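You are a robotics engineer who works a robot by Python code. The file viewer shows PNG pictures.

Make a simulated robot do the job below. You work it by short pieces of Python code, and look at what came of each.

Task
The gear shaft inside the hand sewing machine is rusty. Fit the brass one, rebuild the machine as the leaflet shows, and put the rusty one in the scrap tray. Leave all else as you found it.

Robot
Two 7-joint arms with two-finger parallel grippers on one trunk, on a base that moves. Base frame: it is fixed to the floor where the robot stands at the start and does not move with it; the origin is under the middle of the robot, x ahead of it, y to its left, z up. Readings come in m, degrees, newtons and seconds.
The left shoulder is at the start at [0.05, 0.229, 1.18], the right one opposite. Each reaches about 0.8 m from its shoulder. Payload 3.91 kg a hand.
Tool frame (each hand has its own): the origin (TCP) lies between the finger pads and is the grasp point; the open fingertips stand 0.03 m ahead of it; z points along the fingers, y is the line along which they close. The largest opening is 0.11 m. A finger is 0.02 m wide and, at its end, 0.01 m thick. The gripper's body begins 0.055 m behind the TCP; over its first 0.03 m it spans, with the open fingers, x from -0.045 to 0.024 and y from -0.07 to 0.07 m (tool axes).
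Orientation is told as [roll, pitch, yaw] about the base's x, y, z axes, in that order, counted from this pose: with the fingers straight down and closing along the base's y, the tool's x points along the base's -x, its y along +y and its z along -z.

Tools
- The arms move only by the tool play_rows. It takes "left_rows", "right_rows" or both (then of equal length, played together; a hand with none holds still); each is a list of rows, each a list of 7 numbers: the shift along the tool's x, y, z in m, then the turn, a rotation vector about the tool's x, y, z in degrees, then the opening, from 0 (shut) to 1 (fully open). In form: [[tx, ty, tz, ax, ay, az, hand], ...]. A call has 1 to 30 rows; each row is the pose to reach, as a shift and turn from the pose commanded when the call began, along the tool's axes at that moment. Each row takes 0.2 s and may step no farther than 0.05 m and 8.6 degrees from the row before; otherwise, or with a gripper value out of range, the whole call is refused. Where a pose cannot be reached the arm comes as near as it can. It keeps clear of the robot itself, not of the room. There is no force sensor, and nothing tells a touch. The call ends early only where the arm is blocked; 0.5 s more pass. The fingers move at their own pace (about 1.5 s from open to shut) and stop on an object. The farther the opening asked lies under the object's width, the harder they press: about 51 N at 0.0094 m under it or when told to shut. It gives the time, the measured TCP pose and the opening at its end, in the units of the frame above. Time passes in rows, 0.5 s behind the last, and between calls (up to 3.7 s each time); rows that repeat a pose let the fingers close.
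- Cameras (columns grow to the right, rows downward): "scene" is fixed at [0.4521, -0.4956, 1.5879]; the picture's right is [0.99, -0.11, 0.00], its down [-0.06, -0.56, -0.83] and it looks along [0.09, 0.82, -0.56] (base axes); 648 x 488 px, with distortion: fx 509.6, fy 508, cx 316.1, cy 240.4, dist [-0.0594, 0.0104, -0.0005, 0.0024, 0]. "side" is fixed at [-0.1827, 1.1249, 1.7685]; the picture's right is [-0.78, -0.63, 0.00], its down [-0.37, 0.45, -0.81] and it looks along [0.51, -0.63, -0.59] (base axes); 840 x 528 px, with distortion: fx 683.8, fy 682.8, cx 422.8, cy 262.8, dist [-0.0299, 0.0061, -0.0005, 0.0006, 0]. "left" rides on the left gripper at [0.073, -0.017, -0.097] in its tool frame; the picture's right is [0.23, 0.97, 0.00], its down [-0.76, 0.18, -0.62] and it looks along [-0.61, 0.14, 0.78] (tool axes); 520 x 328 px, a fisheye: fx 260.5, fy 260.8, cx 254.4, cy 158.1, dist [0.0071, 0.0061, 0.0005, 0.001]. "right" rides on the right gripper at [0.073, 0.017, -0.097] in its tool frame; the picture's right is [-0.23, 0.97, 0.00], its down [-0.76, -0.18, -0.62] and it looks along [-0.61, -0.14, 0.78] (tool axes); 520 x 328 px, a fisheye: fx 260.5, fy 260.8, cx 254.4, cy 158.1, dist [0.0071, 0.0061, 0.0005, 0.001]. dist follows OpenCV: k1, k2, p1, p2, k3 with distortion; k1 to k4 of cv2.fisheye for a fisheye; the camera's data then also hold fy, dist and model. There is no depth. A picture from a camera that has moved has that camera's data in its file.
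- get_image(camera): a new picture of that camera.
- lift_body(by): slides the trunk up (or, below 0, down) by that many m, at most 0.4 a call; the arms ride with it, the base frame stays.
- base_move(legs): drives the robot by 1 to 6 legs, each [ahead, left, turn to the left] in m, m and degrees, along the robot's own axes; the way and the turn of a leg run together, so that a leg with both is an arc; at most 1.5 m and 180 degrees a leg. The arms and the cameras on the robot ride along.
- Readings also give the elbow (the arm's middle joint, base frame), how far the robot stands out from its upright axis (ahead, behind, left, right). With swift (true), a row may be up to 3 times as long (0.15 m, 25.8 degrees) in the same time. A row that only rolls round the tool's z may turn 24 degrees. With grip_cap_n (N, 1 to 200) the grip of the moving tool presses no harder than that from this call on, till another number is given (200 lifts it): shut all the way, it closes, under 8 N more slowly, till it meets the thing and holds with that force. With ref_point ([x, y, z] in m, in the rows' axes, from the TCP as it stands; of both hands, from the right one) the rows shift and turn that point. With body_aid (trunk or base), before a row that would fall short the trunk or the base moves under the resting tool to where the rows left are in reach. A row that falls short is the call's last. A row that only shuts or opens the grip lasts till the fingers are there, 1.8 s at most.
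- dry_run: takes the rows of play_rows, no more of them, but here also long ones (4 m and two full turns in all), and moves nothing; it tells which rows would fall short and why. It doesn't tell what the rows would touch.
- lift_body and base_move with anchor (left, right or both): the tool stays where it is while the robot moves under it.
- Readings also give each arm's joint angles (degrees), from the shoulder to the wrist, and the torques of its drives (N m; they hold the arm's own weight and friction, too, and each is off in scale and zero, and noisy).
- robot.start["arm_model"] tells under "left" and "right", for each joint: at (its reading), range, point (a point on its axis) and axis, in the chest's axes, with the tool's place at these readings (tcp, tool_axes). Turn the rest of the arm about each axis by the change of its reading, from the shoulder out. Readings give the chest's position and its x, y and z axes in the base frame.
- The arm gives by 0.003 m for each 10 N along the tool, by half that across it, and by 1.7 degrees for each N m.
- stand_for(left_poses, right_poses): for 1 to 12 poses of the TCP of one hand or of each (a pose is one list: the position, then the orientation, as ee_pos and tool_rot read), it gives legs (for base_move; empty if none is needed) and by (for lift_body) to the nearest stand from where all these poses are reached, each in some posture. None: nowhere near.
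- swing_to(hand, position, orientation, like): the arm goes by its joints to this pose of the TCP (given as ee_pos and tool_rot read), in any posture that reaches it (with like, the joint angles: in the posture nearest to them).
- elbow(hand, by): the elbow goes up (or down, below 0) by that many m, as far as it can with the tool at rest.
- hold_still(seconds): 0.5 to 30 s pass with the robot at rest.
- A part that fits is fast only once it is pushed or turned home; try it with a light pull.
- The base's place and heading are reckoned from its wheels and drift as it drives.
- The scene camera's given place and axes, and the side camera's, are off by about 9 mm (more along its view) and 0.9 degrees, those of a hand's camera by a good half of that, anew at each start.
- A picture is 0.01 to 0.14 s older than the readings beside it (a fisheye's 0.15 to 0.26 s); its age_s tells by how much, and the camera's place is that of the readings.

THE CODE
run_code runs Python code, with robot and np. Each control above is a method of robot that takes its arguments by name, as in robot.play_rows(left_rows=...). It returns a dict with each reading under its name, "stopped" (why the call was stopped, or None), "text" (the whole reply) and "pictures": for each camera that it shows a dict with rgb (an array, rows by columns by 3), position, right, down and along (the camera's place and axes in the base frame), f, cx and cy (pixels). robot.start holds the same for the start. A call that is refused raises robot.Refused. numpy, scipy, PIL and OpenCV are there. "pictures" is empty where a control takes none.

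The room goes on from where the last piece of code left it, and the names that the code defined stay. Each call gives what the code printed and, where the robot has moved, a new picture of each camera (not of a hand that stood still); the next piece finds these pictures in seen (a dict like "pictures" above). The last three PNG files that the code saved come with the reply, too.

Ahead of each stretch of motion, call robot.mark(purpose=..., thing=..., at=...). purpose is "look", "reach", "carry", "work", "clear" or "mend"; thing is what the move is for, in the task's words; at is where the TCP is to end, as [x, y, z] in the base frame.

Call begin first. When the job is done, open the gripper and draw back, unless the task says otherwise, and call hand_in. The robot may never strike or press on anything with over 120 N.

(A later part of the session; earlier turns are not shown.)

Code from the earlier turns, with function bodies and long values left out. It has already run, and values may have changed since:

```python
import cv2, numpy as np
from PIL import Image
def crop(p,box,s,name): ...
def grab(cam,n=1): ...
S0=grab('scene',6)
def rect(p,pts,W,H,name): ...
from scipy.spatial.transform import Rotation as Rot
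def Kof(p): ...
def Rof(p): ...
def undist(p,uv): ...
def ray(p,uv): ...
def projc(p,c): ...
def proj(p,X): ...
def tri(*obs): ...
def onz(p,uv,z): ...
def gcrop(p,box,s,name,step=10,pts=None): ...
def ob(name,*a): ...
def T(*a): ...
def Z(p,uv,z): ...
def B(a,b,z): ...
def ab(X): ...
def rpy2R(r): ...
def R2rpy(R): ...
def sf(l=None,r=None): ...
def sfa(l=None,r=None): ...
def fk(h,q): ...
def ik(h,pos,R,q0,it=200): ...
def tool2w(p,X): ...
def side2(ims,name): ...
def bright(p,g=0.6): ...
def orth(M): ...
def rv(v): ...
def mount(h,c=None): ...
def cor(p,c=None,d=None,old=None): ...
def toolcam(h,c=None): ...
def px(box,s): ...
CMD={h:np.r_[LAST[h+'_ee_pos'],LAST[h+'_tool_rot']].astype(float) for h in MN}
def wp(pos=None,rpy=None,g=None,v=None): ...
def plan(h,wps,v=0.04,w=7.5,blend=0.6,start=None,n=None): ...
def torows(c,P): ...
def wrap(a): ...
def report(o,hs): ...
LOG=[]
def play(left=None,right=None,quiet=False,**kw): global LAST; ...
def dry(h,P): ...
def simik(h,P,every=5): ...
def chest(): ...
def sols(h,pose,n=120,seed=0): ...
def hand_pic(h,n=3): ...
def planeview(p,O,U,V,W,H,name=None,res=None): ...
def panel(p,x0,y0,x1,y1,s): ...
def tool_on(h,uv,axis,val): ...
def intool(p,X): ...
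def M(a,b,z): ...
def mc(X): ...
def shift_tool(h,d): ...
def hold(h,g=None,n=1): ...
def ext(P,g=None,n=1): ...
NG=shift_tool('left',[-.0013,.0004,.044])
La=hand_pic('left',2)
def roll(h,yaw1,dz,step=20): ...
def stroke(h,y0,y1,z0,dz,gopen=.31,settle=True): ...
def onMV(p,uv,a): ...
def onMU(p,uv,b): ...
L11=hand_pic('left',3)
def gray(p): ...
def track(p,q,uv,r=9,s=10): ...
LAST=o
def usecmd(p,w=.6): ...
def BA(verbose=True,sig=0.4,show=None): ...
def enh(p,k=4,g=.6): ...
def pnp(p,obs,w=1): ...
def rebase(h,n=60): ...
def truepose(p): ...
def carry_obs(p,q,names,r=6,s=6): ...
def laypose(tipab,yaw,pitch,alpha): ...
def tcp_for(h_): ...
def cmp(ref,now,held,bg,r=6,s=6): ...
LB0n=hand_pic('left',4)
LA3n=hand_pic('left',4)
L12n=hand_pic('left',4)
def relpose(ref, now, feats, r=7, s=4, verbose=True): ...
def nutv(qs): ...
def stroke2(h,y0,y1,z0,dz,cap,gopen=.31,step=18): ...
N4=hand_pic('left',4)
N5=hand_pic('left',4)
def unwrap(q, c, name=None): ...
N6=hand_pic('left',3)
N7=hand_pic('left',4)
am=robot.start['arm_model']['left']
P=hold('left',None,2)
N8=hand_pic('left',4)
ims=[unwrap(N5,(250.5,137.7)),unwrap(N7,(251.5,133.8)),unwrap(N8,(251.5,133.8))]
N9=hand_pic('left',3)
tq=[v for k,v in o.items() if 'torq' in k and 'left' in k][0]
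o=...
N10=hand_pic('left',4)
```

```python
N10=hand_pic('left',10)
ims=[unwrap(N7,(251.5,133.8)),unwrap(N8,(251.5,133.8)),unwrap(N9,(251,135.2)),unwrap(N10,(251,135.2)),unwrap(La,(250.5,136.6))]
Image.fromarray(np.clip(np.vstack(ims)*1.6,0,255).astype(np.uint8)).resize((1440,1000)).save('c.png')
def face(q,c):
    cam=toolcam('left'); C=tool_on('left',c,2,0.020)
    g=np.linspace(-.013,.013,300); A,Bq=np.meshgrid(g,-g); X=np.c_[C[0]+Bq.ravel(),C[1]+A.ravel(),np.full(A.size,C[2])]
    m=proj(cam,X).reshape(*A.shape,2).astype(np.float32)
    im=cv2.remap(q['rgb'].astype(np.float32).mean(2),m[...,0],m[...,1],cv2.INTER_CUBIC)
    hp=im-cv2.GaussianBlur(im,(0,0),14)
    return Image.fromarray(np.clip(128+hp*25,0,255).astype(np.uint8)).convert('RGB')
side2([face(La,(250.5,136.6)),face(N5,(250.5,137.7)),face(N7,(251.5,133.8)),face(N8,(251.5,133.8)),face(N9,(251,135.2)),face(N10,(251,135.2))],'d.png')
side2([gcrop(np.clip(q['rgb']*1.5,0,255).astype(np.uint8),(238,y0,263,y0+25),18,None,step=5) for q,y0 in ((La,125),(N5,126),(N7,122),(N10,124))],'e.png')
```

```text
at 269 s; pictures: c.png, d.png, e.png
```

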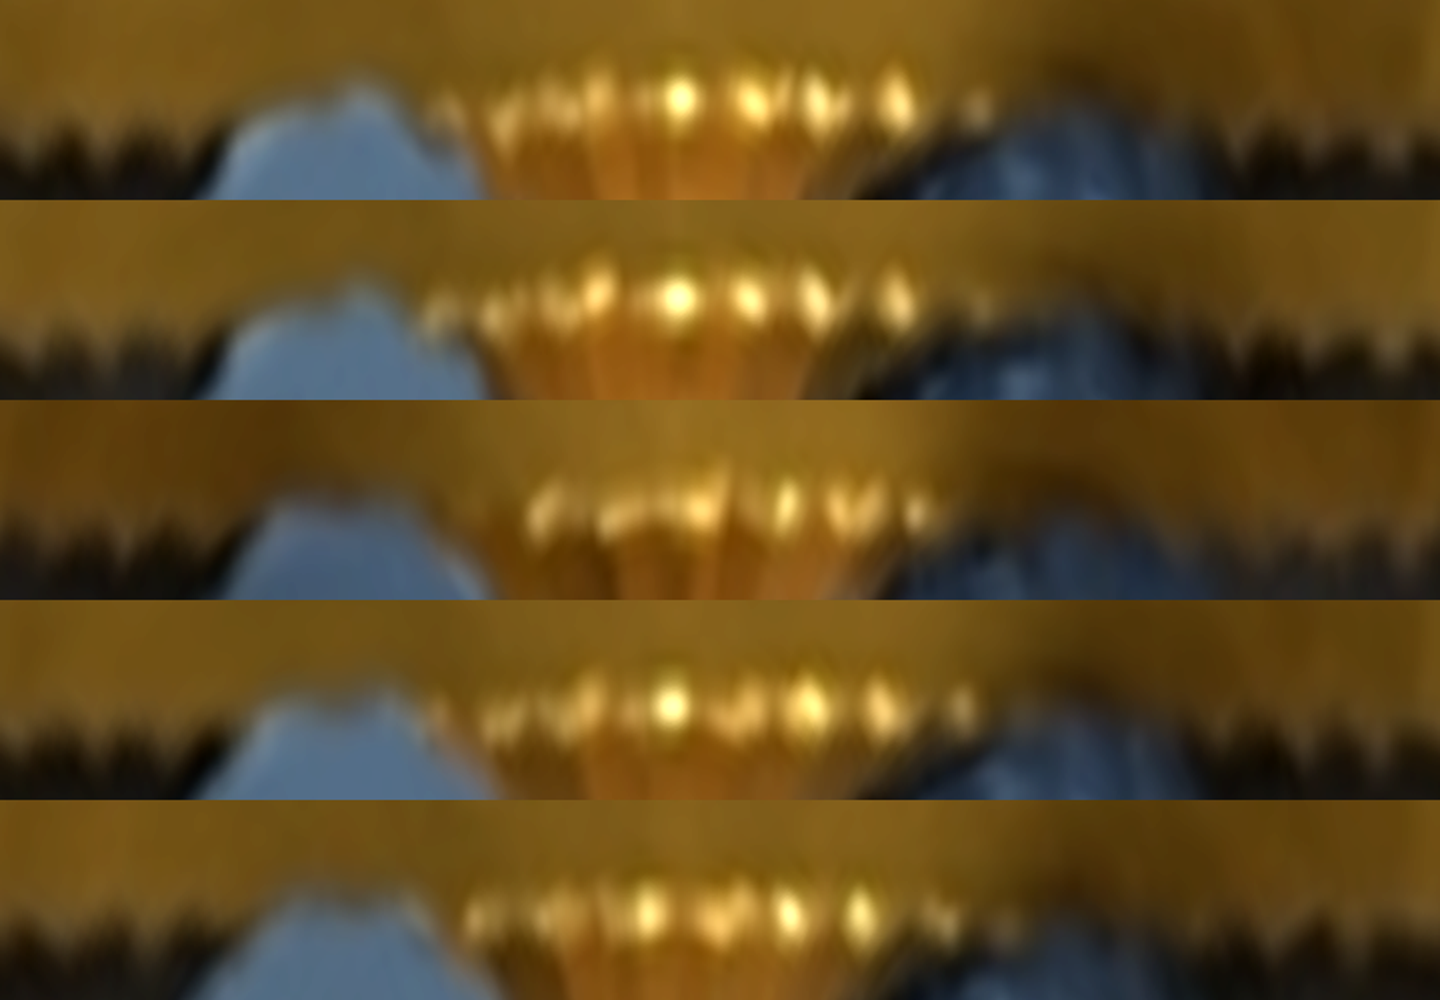

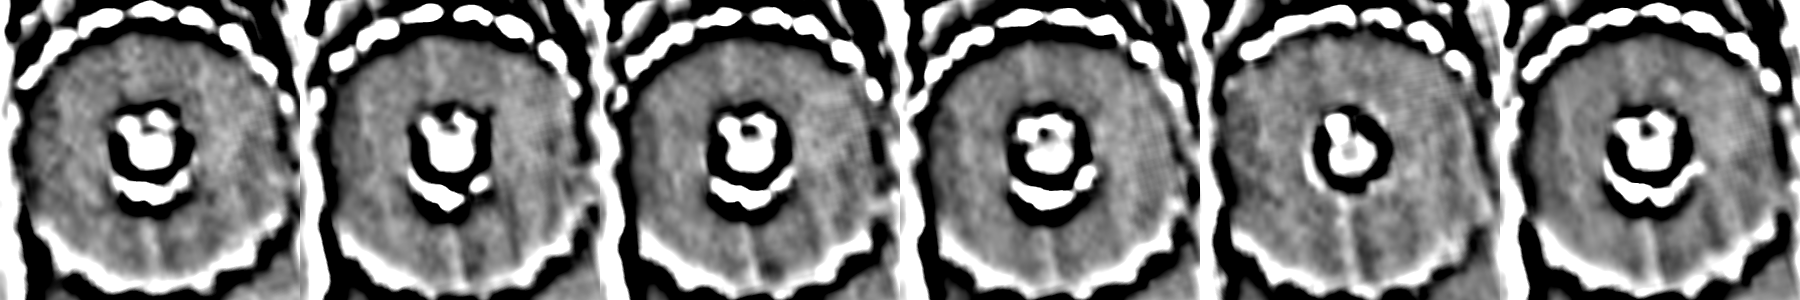

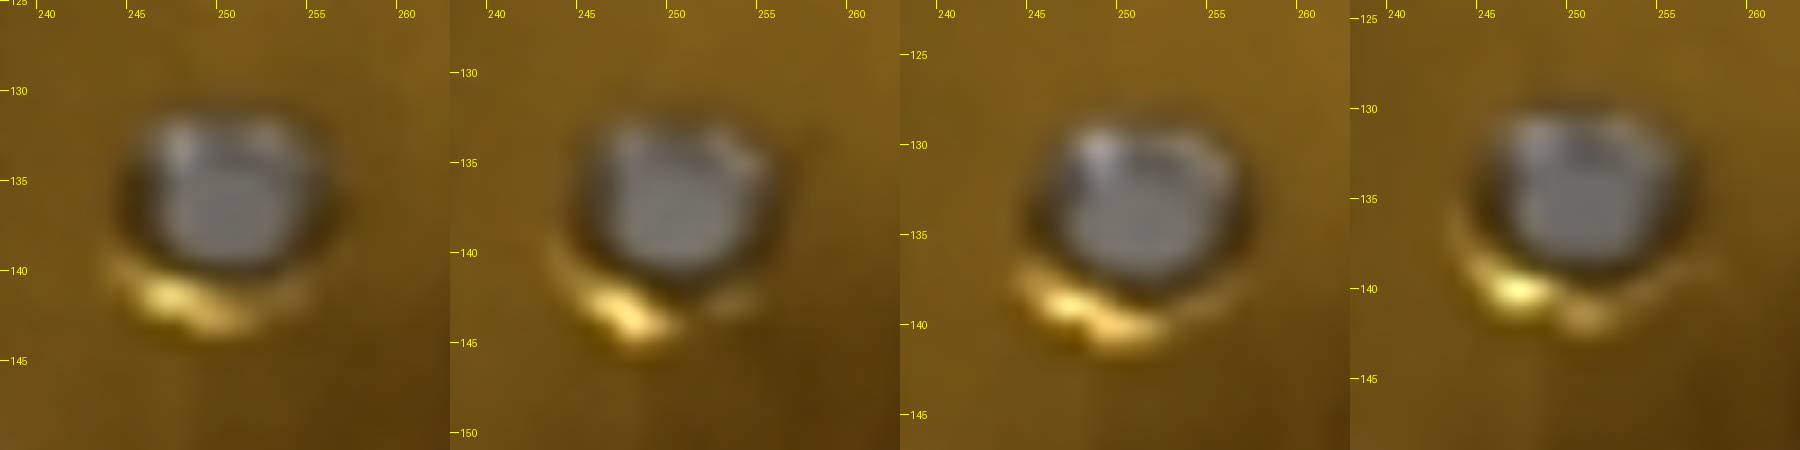

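```python
P=hold('left',None,5); P[2,5]=-176; P[3,5]=-180; P[4,5]=-184
o=play(left=P,grip_cap_n=50)
N11=hand_pic('left',6)
ims=[unwrap(N10,(251,135.2)),unwrap(N11,(251,135.2))]
Image.fromarray(np.clip(np.vstack(ims)*1.6,0,255).astype(np.uint8)).resize((1440,400)).save('c.png')
print(track(N10,N11,[(251,135)],r=14,s=4))
```

```text
left t 270.3 cmd [   0.4703    0.4861    1.0905    0.        0.     -184.    ] err mm [-1.2  0.1  0.4] deg [0.21 0.09 0.6 ] w 0.0237 
   q [99.7, 19.9, -89.5, 67.4, 96.9, -97.2, -167.0] tq [12.82, -1.22, 5.26, 0.03, -0.01, 0.53, -0.38] chest z 1.1917
[[0.1804 0.1375 0.8674]]
at 270 s; pictures: scene, left, side, c.png
```

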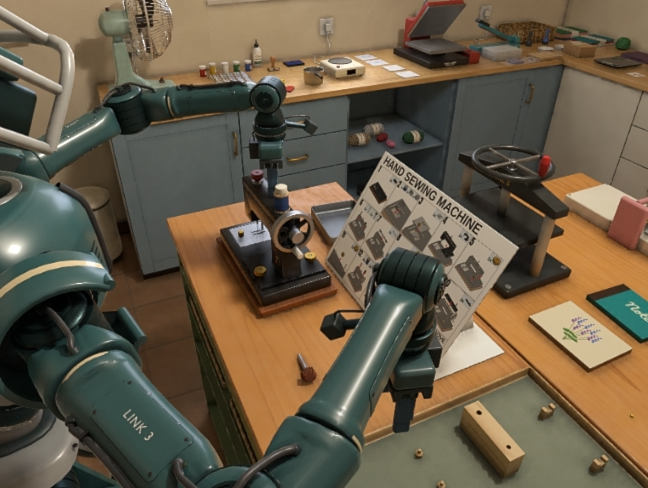

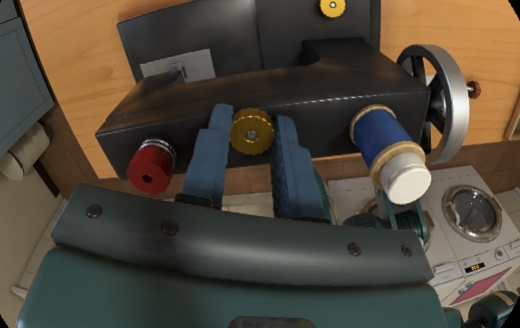

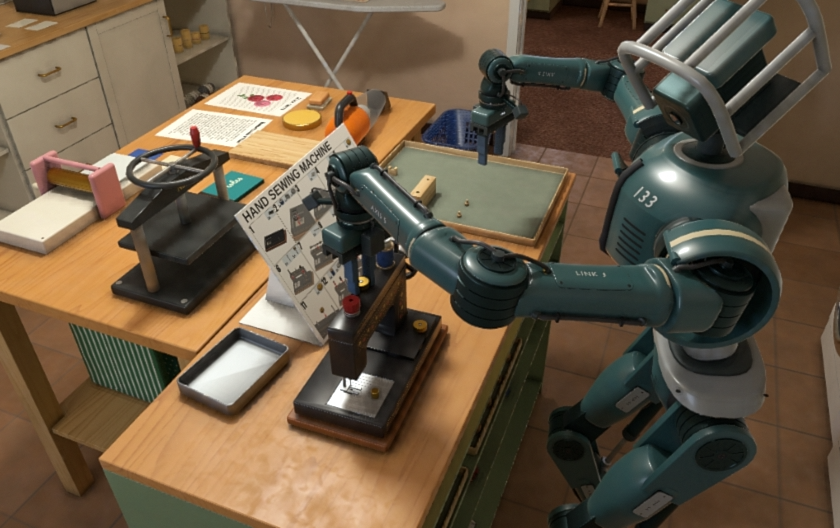

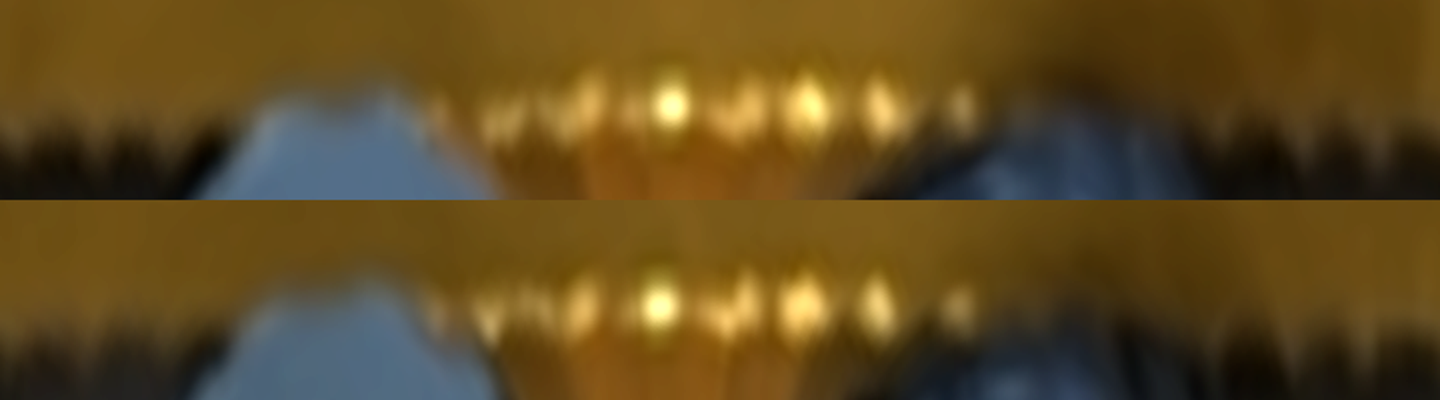

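```python
o=play(left=hold('left',0.33,1))
N12=hand_pic('left',8)
t=track(N11,N12,[(251,135)],r=12,s=5); print(t)
ims=[unwrap(N11,(251.2,135.3)),unwrap(N12,(251.2+t[0,0],135.3+t[0,1]))]
Image.fromarray(np.clip(np.vstack(ims)*1.6,0,255).astype(np.uint8)).resize((1440,400)).save('c.png')
side2([gcrop(np.clip(q['rgb']*1.3,0,255).astype(np.uint8),(220,95,280,160),10,None,step=5) for q in (N11,N12)],'d.png')
```

```text
left t 271.3 cmd [   0.4703    0.4861    1.0905    0.        0.     -184.    ] err mm [ 1.4 -0.2 -0.2] deg [ 0.3  -0.02 -0.2 ] w 0.037 
   q [99.7, 19.8, -89.6, 67.3, 96.8, -97.1, -167.7] tq [13.01, 0.25, 5.06, -0.57, -0.04, -0.04, -0.05] chest z 1.1916
[[-0.9957  2.548   0.8036]]
at 271 s; pictures: scene, left, side, c.png, d.png
```

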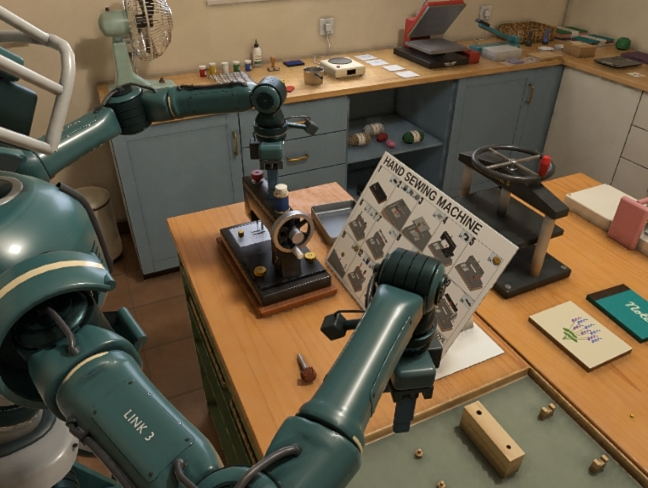

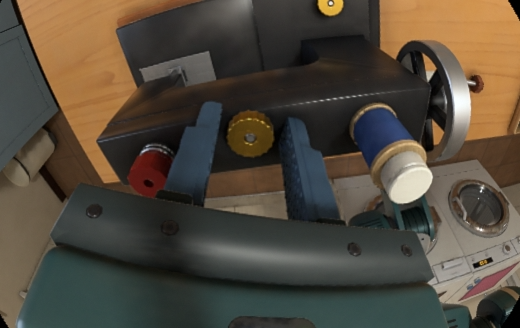

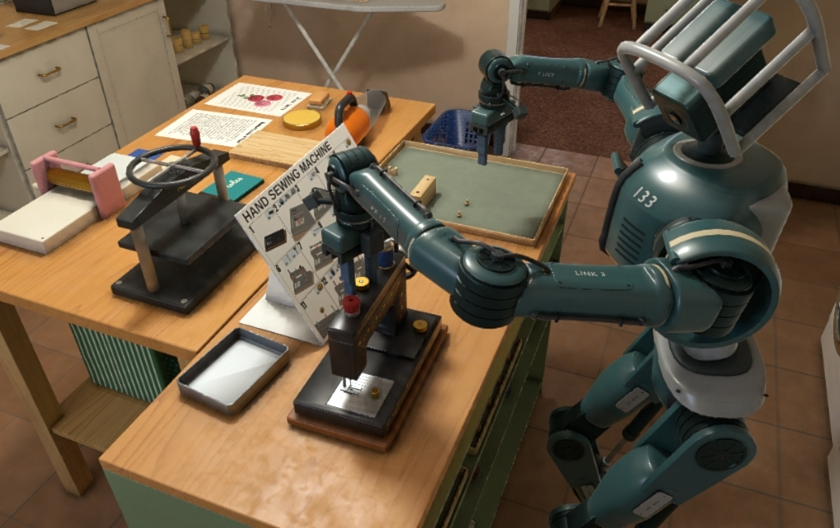

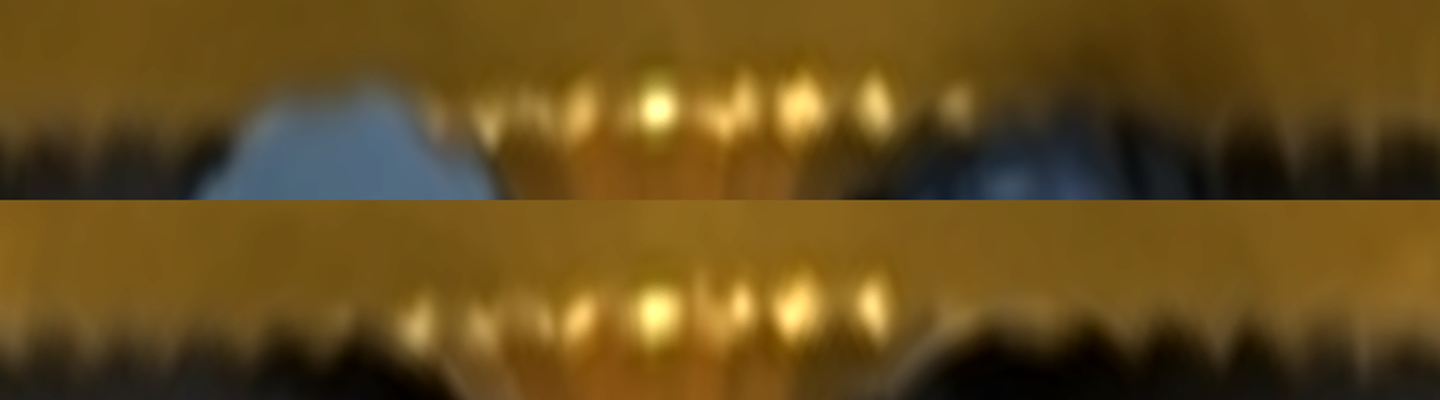

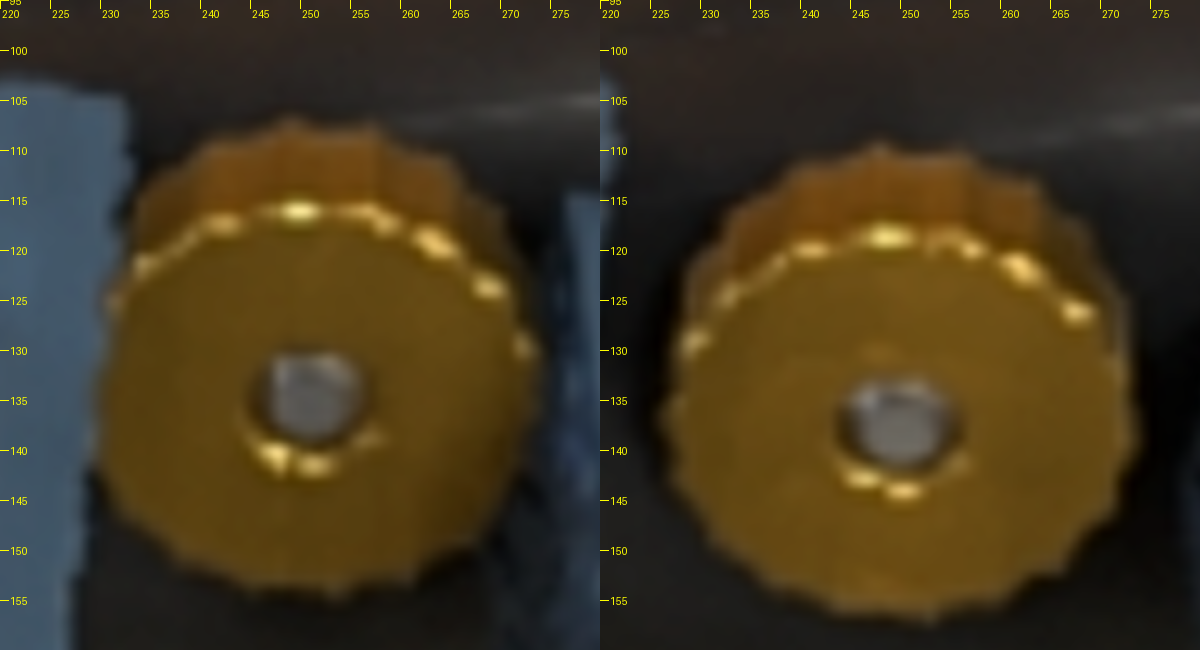

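```python
Sx=grab('scene',6); Sx['cam']='scene'; Dx=grab('side',6); Dx['cam']='side'
side2([gcrop(Sx,(285,340,335,395),10,None,step=5),gcrop(Dx,(440,252,490,302),11,None,step=5)],'c.png')
gcrop(np.clip(L12n['rgb']*1.2,0,255).astype(np.uint8),(20,10,150,160),6,'d.png',step=10)
print(Sx['position'],S0['position'])
```

```text
[ 0.4521 -0.4956  1.5879] [ 0.4521 -0.4956  1.5879]
at 271 s; pictures: c.png, d.png
```

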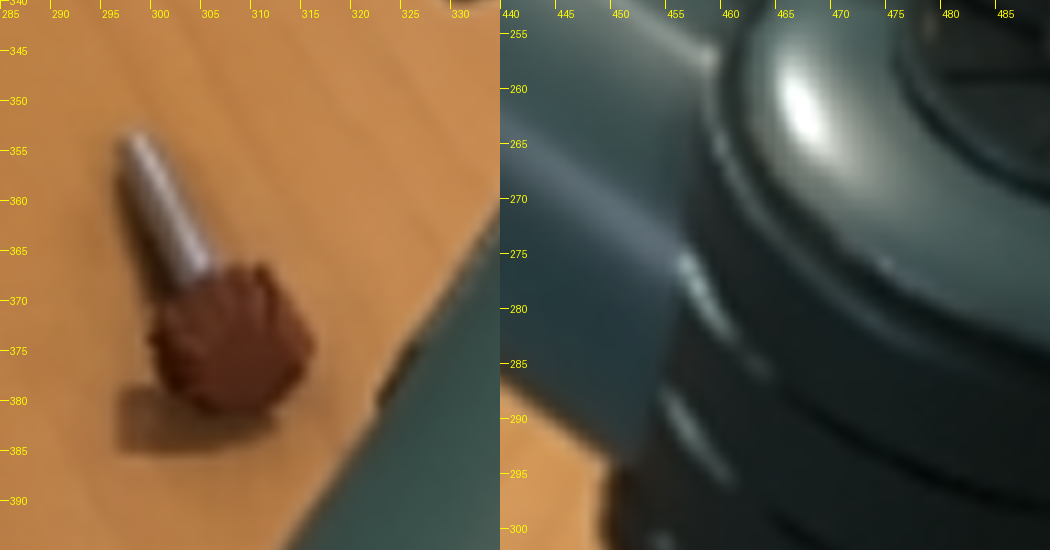

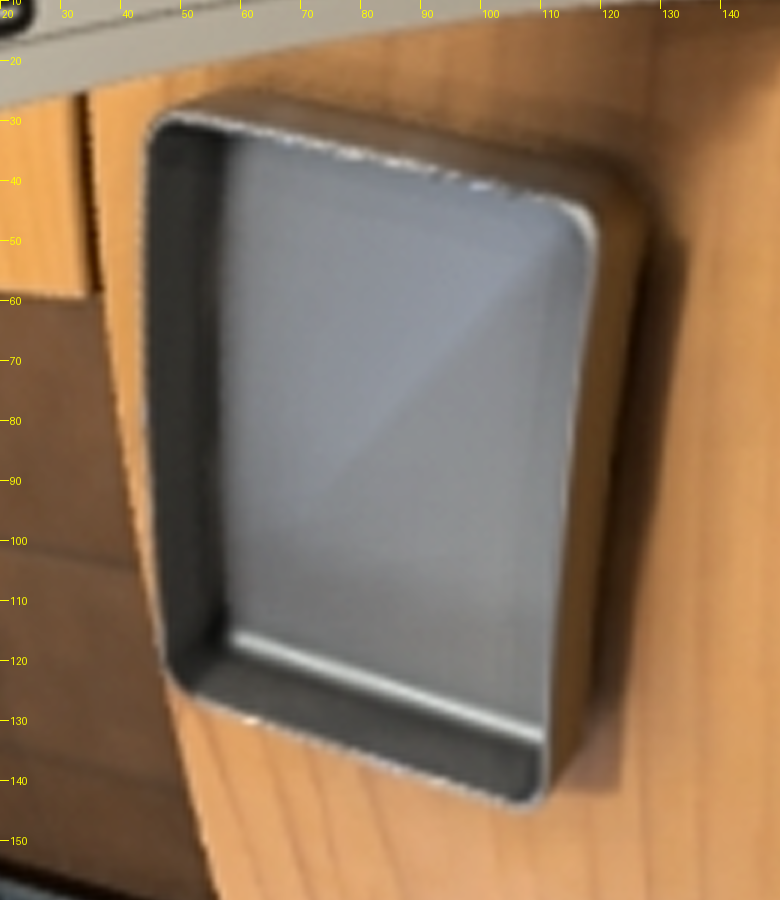

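```python
print('gear',ab(Z(Sx,(307.5,374),0.873)),'tip',ab(Z(Sx,(298.5,354.8),0.863)))
print('tray rim',[np.round(ab(Z(L12n,uv,0.885)),3) for uv in [(45,29),(120,44),(110,146),(48,125)]])
print('tray floor',[np.round(ab(Z(L12n,uv,0.861)),3) for uv in [(58,116),(110,132)]])
print('plinth',[np.round(ab(Z(L11,uv,0.0)),3) for uv in [(356,222),(400,155),(445,85)]])
print('robot',ab(np.array([0.052,0.1014,0])))
side2([gcrop(np.clip(LB0n['rgb']*1.5,0,255).astype(np.uint8),(0,0,180,260),4,None,step=20),gcrop(np.clip(LA3n['rgb']*1.8,0,255).astype(np.uint8),(0,0,220,260),4,None,step=20)],'c.png')
gcrop(np.clip(N4['rgb']*1.3,0,255).astype(np.uint8),(40,100,110,160),10,'d.png',step=5)
```

```text
gear [ 0.5189 -0.0312  0.873 ] tip [0.5258 0.0282 0.863 ]
tray rim [array([0.871, 0.329, 0.885]), array([0.746, 0.34 , 0.885]), array([0.765, 0.508, 0.885]), array([0.89 , 0.493, 0.885])]
tray floor [array([0.883, 0.489, 0.861]), array([0.776, 0.499, 0.861])]
plinth [array([-0.584,  1.544,  0.   ]), array([-0.539,  0.871,  0.   ]), array([-0.558,  0.345,  0.   ])]
robot [0.0799 0.0812 0.    ]
at 271 s; pictures: c.png, d.png
```

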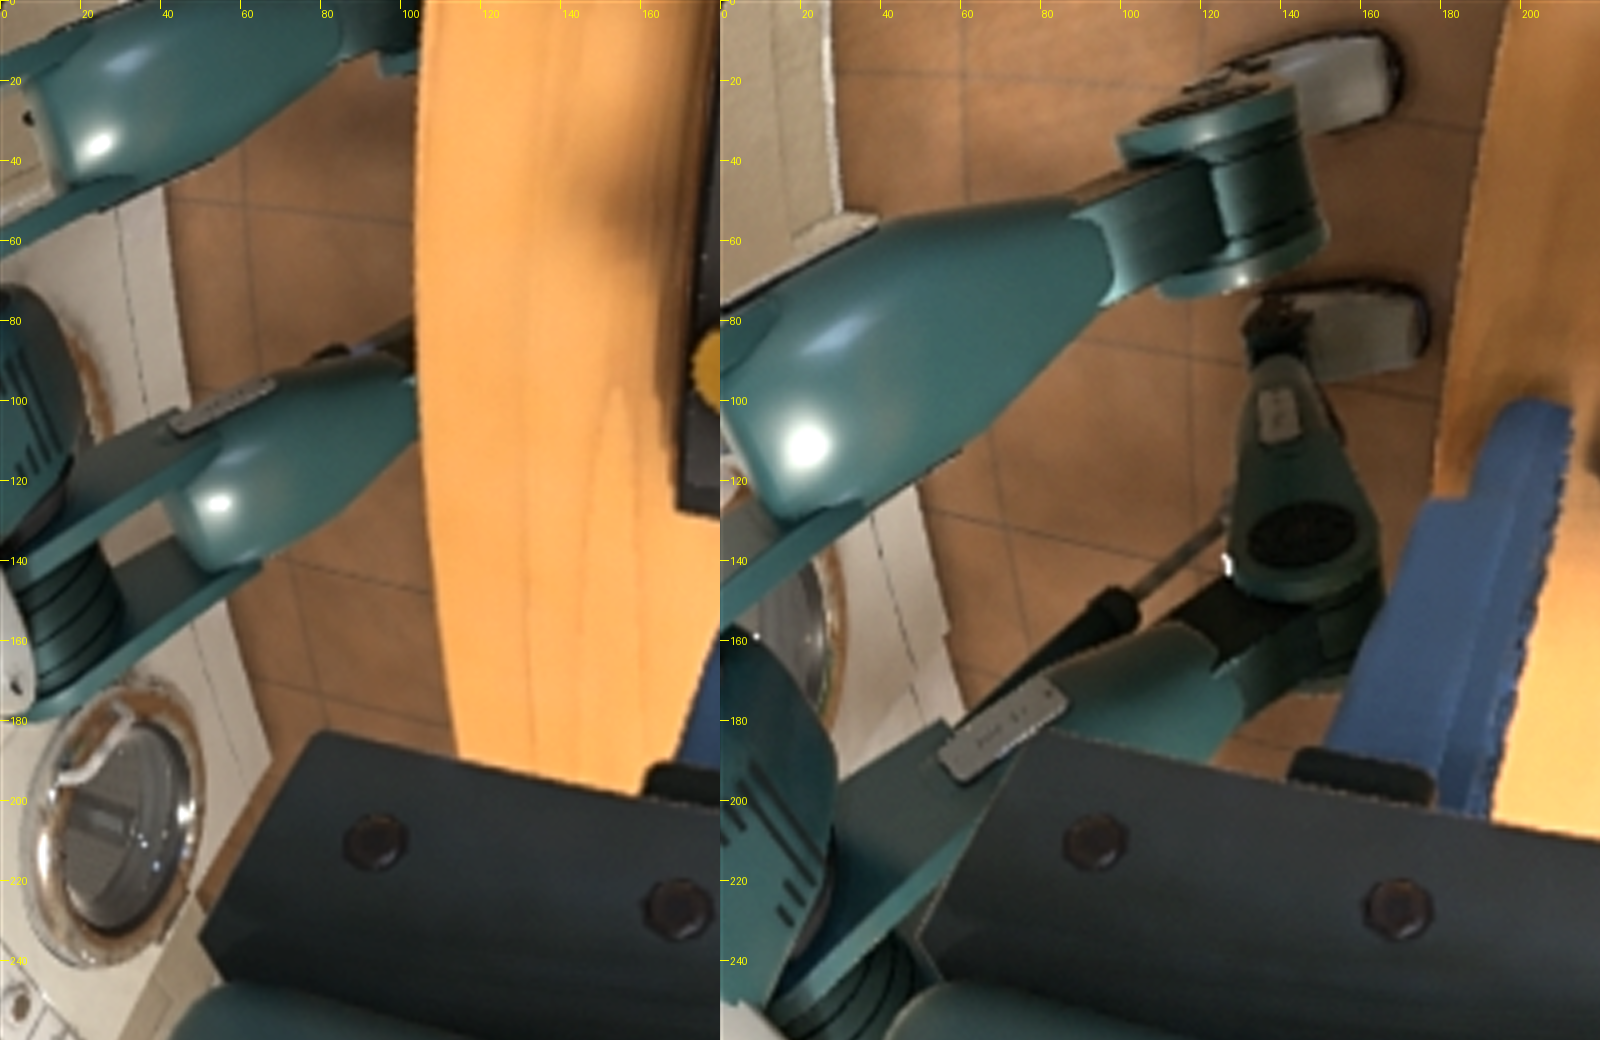

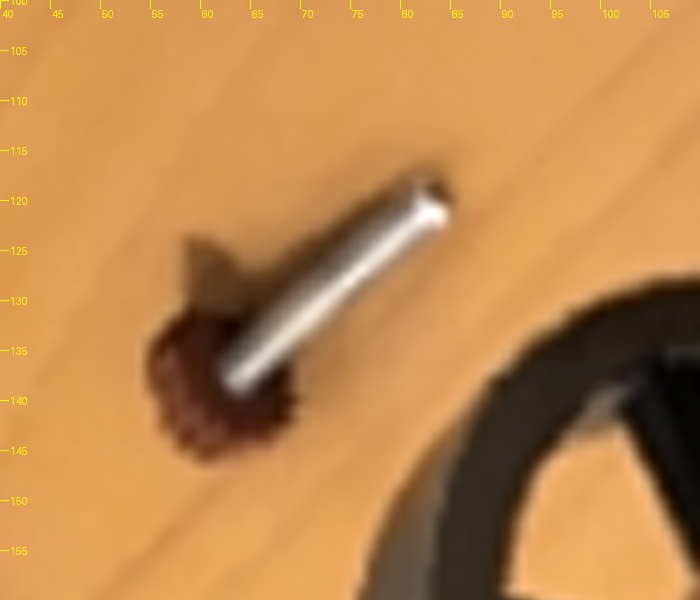

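```python
print('gear face',ab(Z(N4,(63.5,137.5),0.873)),'tip',ab(Z(N4,(83,120),0.863)))
X,r=T((N4,(83,120)),(Sx,(298.5,354.8))); print(ab(X),r)
RB=np.array([0.052,0.1014,0]); Rh=Rot.from_euler('z',31.4,degrees=True).as_matrix()
inrob=lambda X: np.round(Rh.T@(X-RB),3)
for nm,uv,z in [('ltoe',(171,18),.02),('ltoe2',(165,8),.02),('rtoe',(177,82),.02),('rtoe2',(174,92),.02)]:
    print(nm,inrob(Z(LA3n,uv,z)))
for z in (.33,.38,.43):
    print(z,[inrob(Z(LA3n,uv,z)) for uv in [(143,22),(151,58),(166,160)]])
# side camera
gcrop(np.clip(Dx['rgb']*1.5,0,255).astype(np.uint8),(480,300,840,528),4,'c.png',step=20)
print([ (np.round(c['left'][:3],2),l['stands out'],l['chest position'][2]) for c,l in LOG[:3]], robot.start.get('stands out'))
```

```text
gear face [ 0.521  -0.0231  0.873 ] tip [0.5264 0.0342 0.863 ]
[0.5267 0.031  0.8599] [[0.1, 0.1], [-0.1, 0.0]]
ltoe [0.108 0.134 0.02 ]
ltoe2 [0.089 0.175 0.02 ]
rtoe [ 0.105 -0.128  0.02 ]
rtoe2 [ 0.086 -0.172  0.02 ]
0.33 [array([0.127, 0.171, 0.33 ]), array([0.136, 0.07 , 0.33 ]), array([ 0.121, -0.282,  0.33 ])]
0.38 [array([0.148, 0.177, 0.38 ]), array([0.157, 0.084, 0.38 ]), array([ 0.142, -0.241,  0.38 ])]
0.43 [array([0.17 , 0.184, 0.43 ]), array([0.177, 0.098, 0.43 ]), array([ 0.164, -0.2  ,  0.43 ])]
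[(array([0.09, 0.62, 1.27]), [0.604, 0.295, 0.553, 0.498], 1.1804), (array([0.44, 0.49, 1.17]), [0.604, 0.295, 0.395, 0.498], 1.1801), (array([0.47, 0.49, 1.14]), [0.656, 0.295, 0.369, 0.498], 1.1789)] [0.375, 0.295, 0.553, 0.314]
at 271 s; pictures: c.png
```

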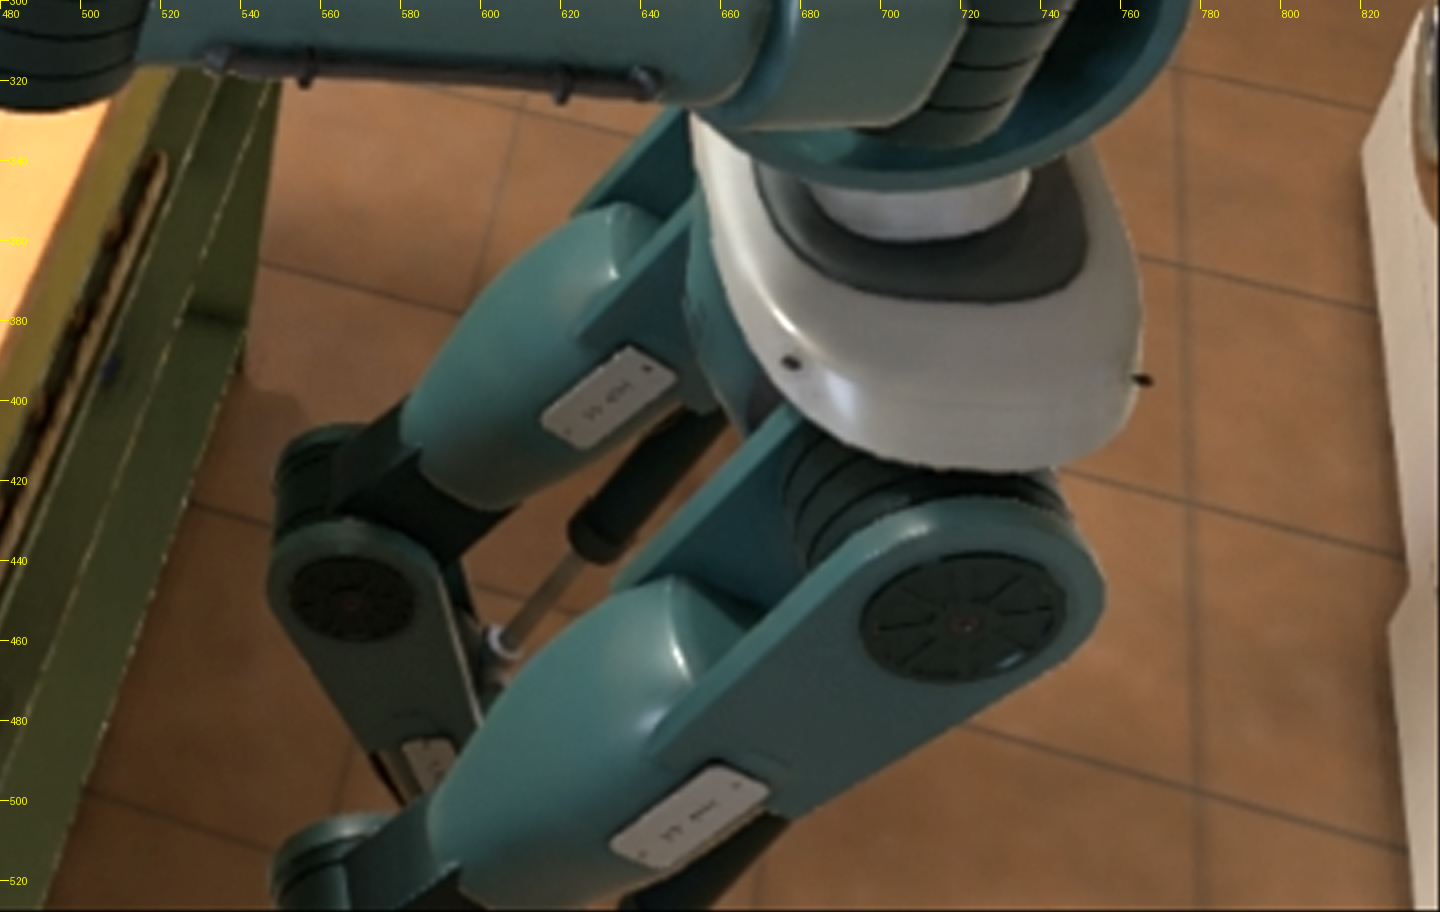

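```python
def mdist(X):
    # distance of points to machine (boxes / cylinders in machine frame)
    m=np.array([np.r_[mc(x)[:2],x[2]] for x in X])
    def box(lo,hi): 
        d=np.maximum(np.maximum(np.array(lo)-m,m-np.array(hi)),0); return np.linalg.norm(d,axis=1)
    return np.min([box([-.024,-.04,.85],[.024,.2,1.058]),box([-.018,-.02,.85],[.018,.025,1.113]),box([-.018,.13,.85],[.018,.18,1.085]),box([-.046,-.07,.98],[.046,-.04,1.078]),box([-.095,-.08,.85],[.095,.22,.905])],axis=0)
def stand(a0,b0,hd,z=1.19):
    C=B(a0,b0,z); A=Rot.from_euler('z',hd+17.4,degrees=True).as_matrix(); return C,A
def armat(h,pose,C,A,q0):
    q,e=ik(h,A.T@(np.array(pose[:3])-C),A.T@rpy2R(pose[3:6]),q0)
    p,R,pts,_=fk(h,q); W=pts@A.T+C; return q,e,W
def fclear(W):
    s=np.linspace(0,1,15)[:,None]; return min(mdist(W[3]+(W[5]-W[3])*s).min(),mdist(W[1]+(W[3]-W[1])*s).min())
print([np.round(mc(Z(N5,uv,z))[:2],3) for uv,z in [((136,160),1.083),((392,212),1.112)]])
for hd in (-20,-30,-35):
  for b0 in (0.30,0.36,0.42):
    C,A=stand(0.08,b0,hd)
    q,e,W=armat('left',np.r_[B(.795,.44,.895),0,0,-72.6],C,A,[95,30,-100,60,95,-80,-30])
    print(hd,b0,np.round(q),round(e,4),'elbow',np.round(ab(W[3]),3),'clear',round(fclear(W),3))
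```

```text
[array([0.003, 0.14 ]), array([-0.005,  0.001])]
-20 0.3 [  82.   28. -100.   28.   99.  -77.  -70.] 0 elbow [0.512 0.521 1.147] clear 0.077
-20 0.36 [ 81.  15. -99.  14.  99. -79. -72.] 0 elbow [0.509 0.514 1.14 ] clear 0.07
-20 0.42 [  82.   11. -101.   17.  100.  -78.  -65.] 0.0127 elbow [0.505 0.553 1.142] clear 0.086
-30 0.3 [  84.   51. -102.   51.   98.  -74.  -60.] 0 elbow [0.533 0.565 1.163] clear 0.105
-30 0.36 [  84.   43. -102.   47.   98.  -75.  -56.] 0 elbow [0.543 0.585 1.16 ] clear 0.113
-30 0.42 [  83.   34. -101.   40.   98.  -76.  -54.] 0 elbow [0.546 0.594 1.154] clear 0.115
-35 0.3 [  85.   60. -104.   58.   98.  -73.  -58.] 0 elbow [0.54  0.575 1.17 ] clear 0.112
-35 0.36 [  85.   53. -103.   56.   97.  -74.  -53.] 0 elbow [0.552 0.597 1.166] clear 0.121
-35 0.42 [  84.   44. -102.   50.   97.  -75.  -50.] 0 elbow [0.56  0.611 1.161] clear 0.126
at 271 s; pictures: none, as the robot has not moved
```

```python
RG=np.r_[B(0.522,-0.008,0.891),0,0,-78.6]
P=plan('left',[wp([NG[0],NG[1],1.12],v=0.02),wp(B(.49,.27,1.118),[0,0,-160],v=.035),wp(B(.50,.08,1.06),[0,0,-110],v=.04),wp(np.r_[RG[:2],0.97],RG[3:],g=0.3,v=.04),wp(np.r_[RG[:2],0.925],v=0.02)])
print(np.round([np.r_[ab(p[:3]),p[5],p[6]] for p in P],3))
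C,A=chest(); q=np.array(LAST['left_joint angles'])
for p in list(P[::3])+[RG]:
    q,e,W=armat('left',p,C,A,q); print(np.round(q),round(e,4),np.round(ab(W[3]),3),round(fclear(W),3))
dry('left',P)
```

```text
[[   0.594    0.323    1.098 -184.       0.33 ]
 [   0.591    0.321    1.113 -183.202    0.33 ]
 [   0.571    0.312    1.119 -178.763    0.33 ]
 [   0.542    0.296    1.119 -171.951    0.33 ]
 [   0.512    0.281    1.118 -164.987    0.33 ]
 [   0.494    0.261    1.115 -157.919    0.33 ]
 [   0.492    0.235    1.107 -150.693    0.33 ]
 [   0.493    0.207    1.099 -143.434    0.33 ]
 [   0.495    0.179    1.09  -136.175    0.33 ]
 [   0.496    0.152    1.082 -128.916    0.33 ]
 [   0.498    0.124    1.074 -121.657    0.33 ]
 [   0.499    0.097    1.065 -114.398    0.33 ]
 [   0.502    0.073    1.051 -107.139    0.327]
 [   0.507    0.052    1.031  -99.88     0.32 ]
 [   0.512    0.031    1.01   -92.62     0.313]
 [   0.517    0.011    0.989  -85.407    0.307]
 [   0.521   -0.004    0.969  -79.995    0.301]
 [   0.522   -0.008    0.949  -78.613    0.3  ]
 [   0.522   -0.008    0.932  -78.6      0.3  ]
 [   0.522   -0.008    0.925  -78.6      0.3  ]]
[ 100.   20.  -89.   67.   97.  -98. -168.] 0 [0.336 0.471 1.245] 0.182
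[ 103.   24.  -88.   83.  101.  -99. -144.] 0 [0.319 0.492 1.258] 0.199
[ 104.   22.  -88.   95.  103.  -96. -108.] 0 [0.325 0.482 1.262] 0.199
[103.   9. -91.  89. 103. -91. -80.] 0 [0.357 0.418 1.261] 0.185
[101.  -5. -94.  79. 102. -87. -56.] 0 [0.375 0.345 1.25 ] 0.181
[ 95. -18. -99.  63. 100. -82. -37.] 0 [0.379 0.275 1.216] 0.152
[ 82. -20. -95.  58.  85. -84. -30.] 0.0128 [0.375 0.264 1.152] 0.117
[ 77. -20. -97.  56.  81. -81. -31.] 0.0165 [0.371 0.263 1.126] 0.107
every row is in reach
at 271 s; pictures: scene, side
```

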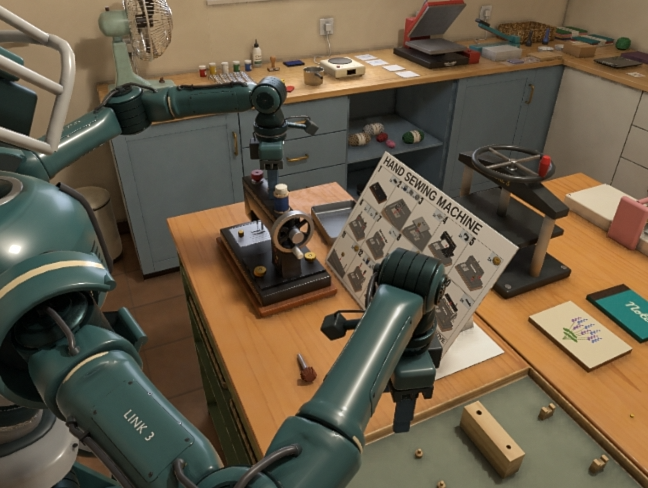

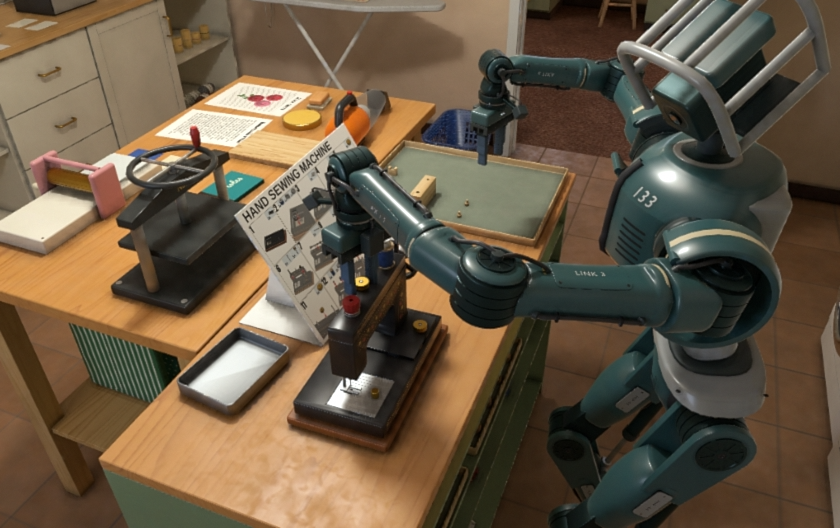

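```python
Pt=np.r_[P,[np.r_[RG[:2],0.905,RG[3:],.3]],[np.r_[RG[:2],0.888,RG[3:],.3]]]
txt=robot.dry_run(left_rows=torows(CMD['left'],Pt))['text']; print(txt)
if 'every row is in reach' in txt:
    robot.mark(purpose="reach",thing="rusty gear shaft",at=[float(x) for x in RG[:3]])
    o=play(left=ext(P,n=2))
    R1=hand_pic('left',4); print(o['left_elbow'])
    pr=proj(cor(R1),[B(0.522,-0.008,0.870),B(0.526,0.031,0.863),B(0.520,-0.026,0.873)])
    gcrop(R1,(170,20,340,180),6,'c.png',step=10,pts=pr)
```

```text
every row is in reach
left t 275.8 cmd [  0.5005   0.1485   0.925    0.       0.     -78.6   ] err mm [0.7 2.5 1.3] deg [ 0.22 -0.06 -0.  ] w 0.0333 
   q [88.1, -23.0, -104.2, 55.5, 96.1, -78.0, -32.1] tq [11.06, -0.3, 4.57, -0.33, 0.03, -0.05, -0.09] chest z 1.1913
[0.2827, 0.3493, 1.173]
at 276 s; pictures: scene, left, side, c.png
```

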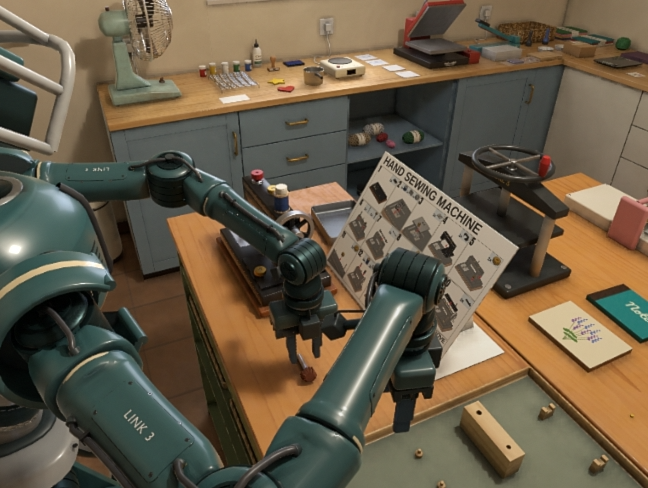

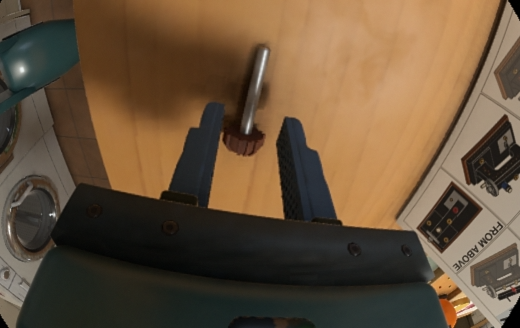

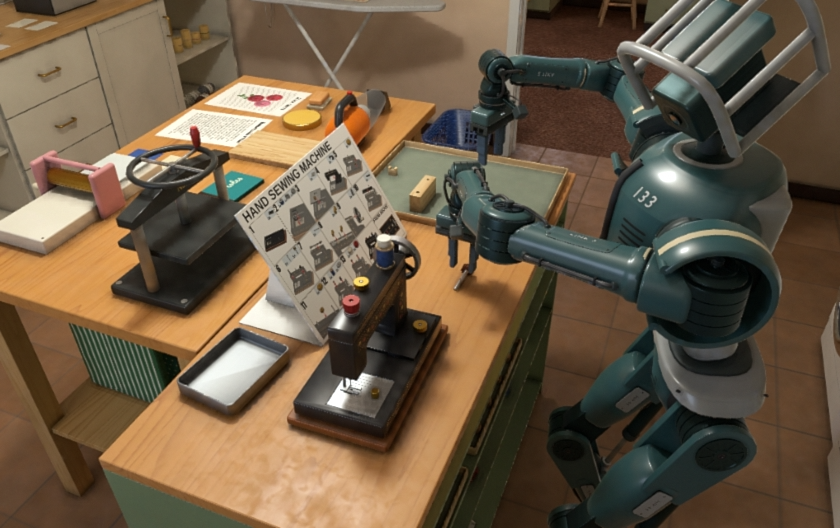

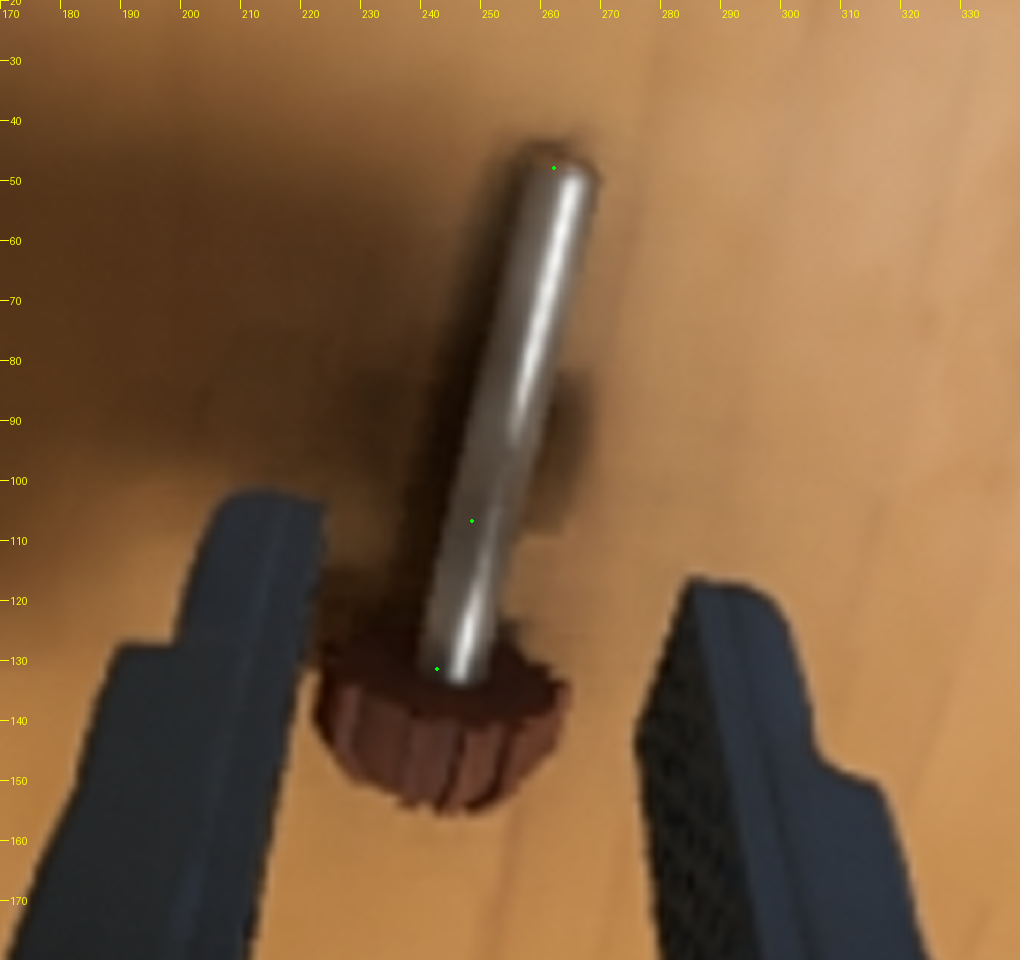

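```python
P=plan('left',[wp(B(0.5225,-0.008,0.8905),v=0.012)])
o=play(left=ext(P,0,1),grip_cap_n=40)
R2=hand_pic('left',3)
gcrop(R2,(170,20,340,200),5,'c.png',step=10)
```

```text
left t 278.5 cmd [  0.501    0.1486   0.8905   0.       0.     -78.6   ] err mm [ 1.4  0.8 -0.1] deg [ 0.22 -0.06 -0.  ] w 0.0067 
   q [79.9, -23.5, -100.9, 52.0, 86.7, -78.9, -33.4] tq [10.56, -2.1, 4.33, 0.23, 0.02, -0.03, -0.09] chest z 1.191
at 279 s; pictures: scene, left, side, c.png
```

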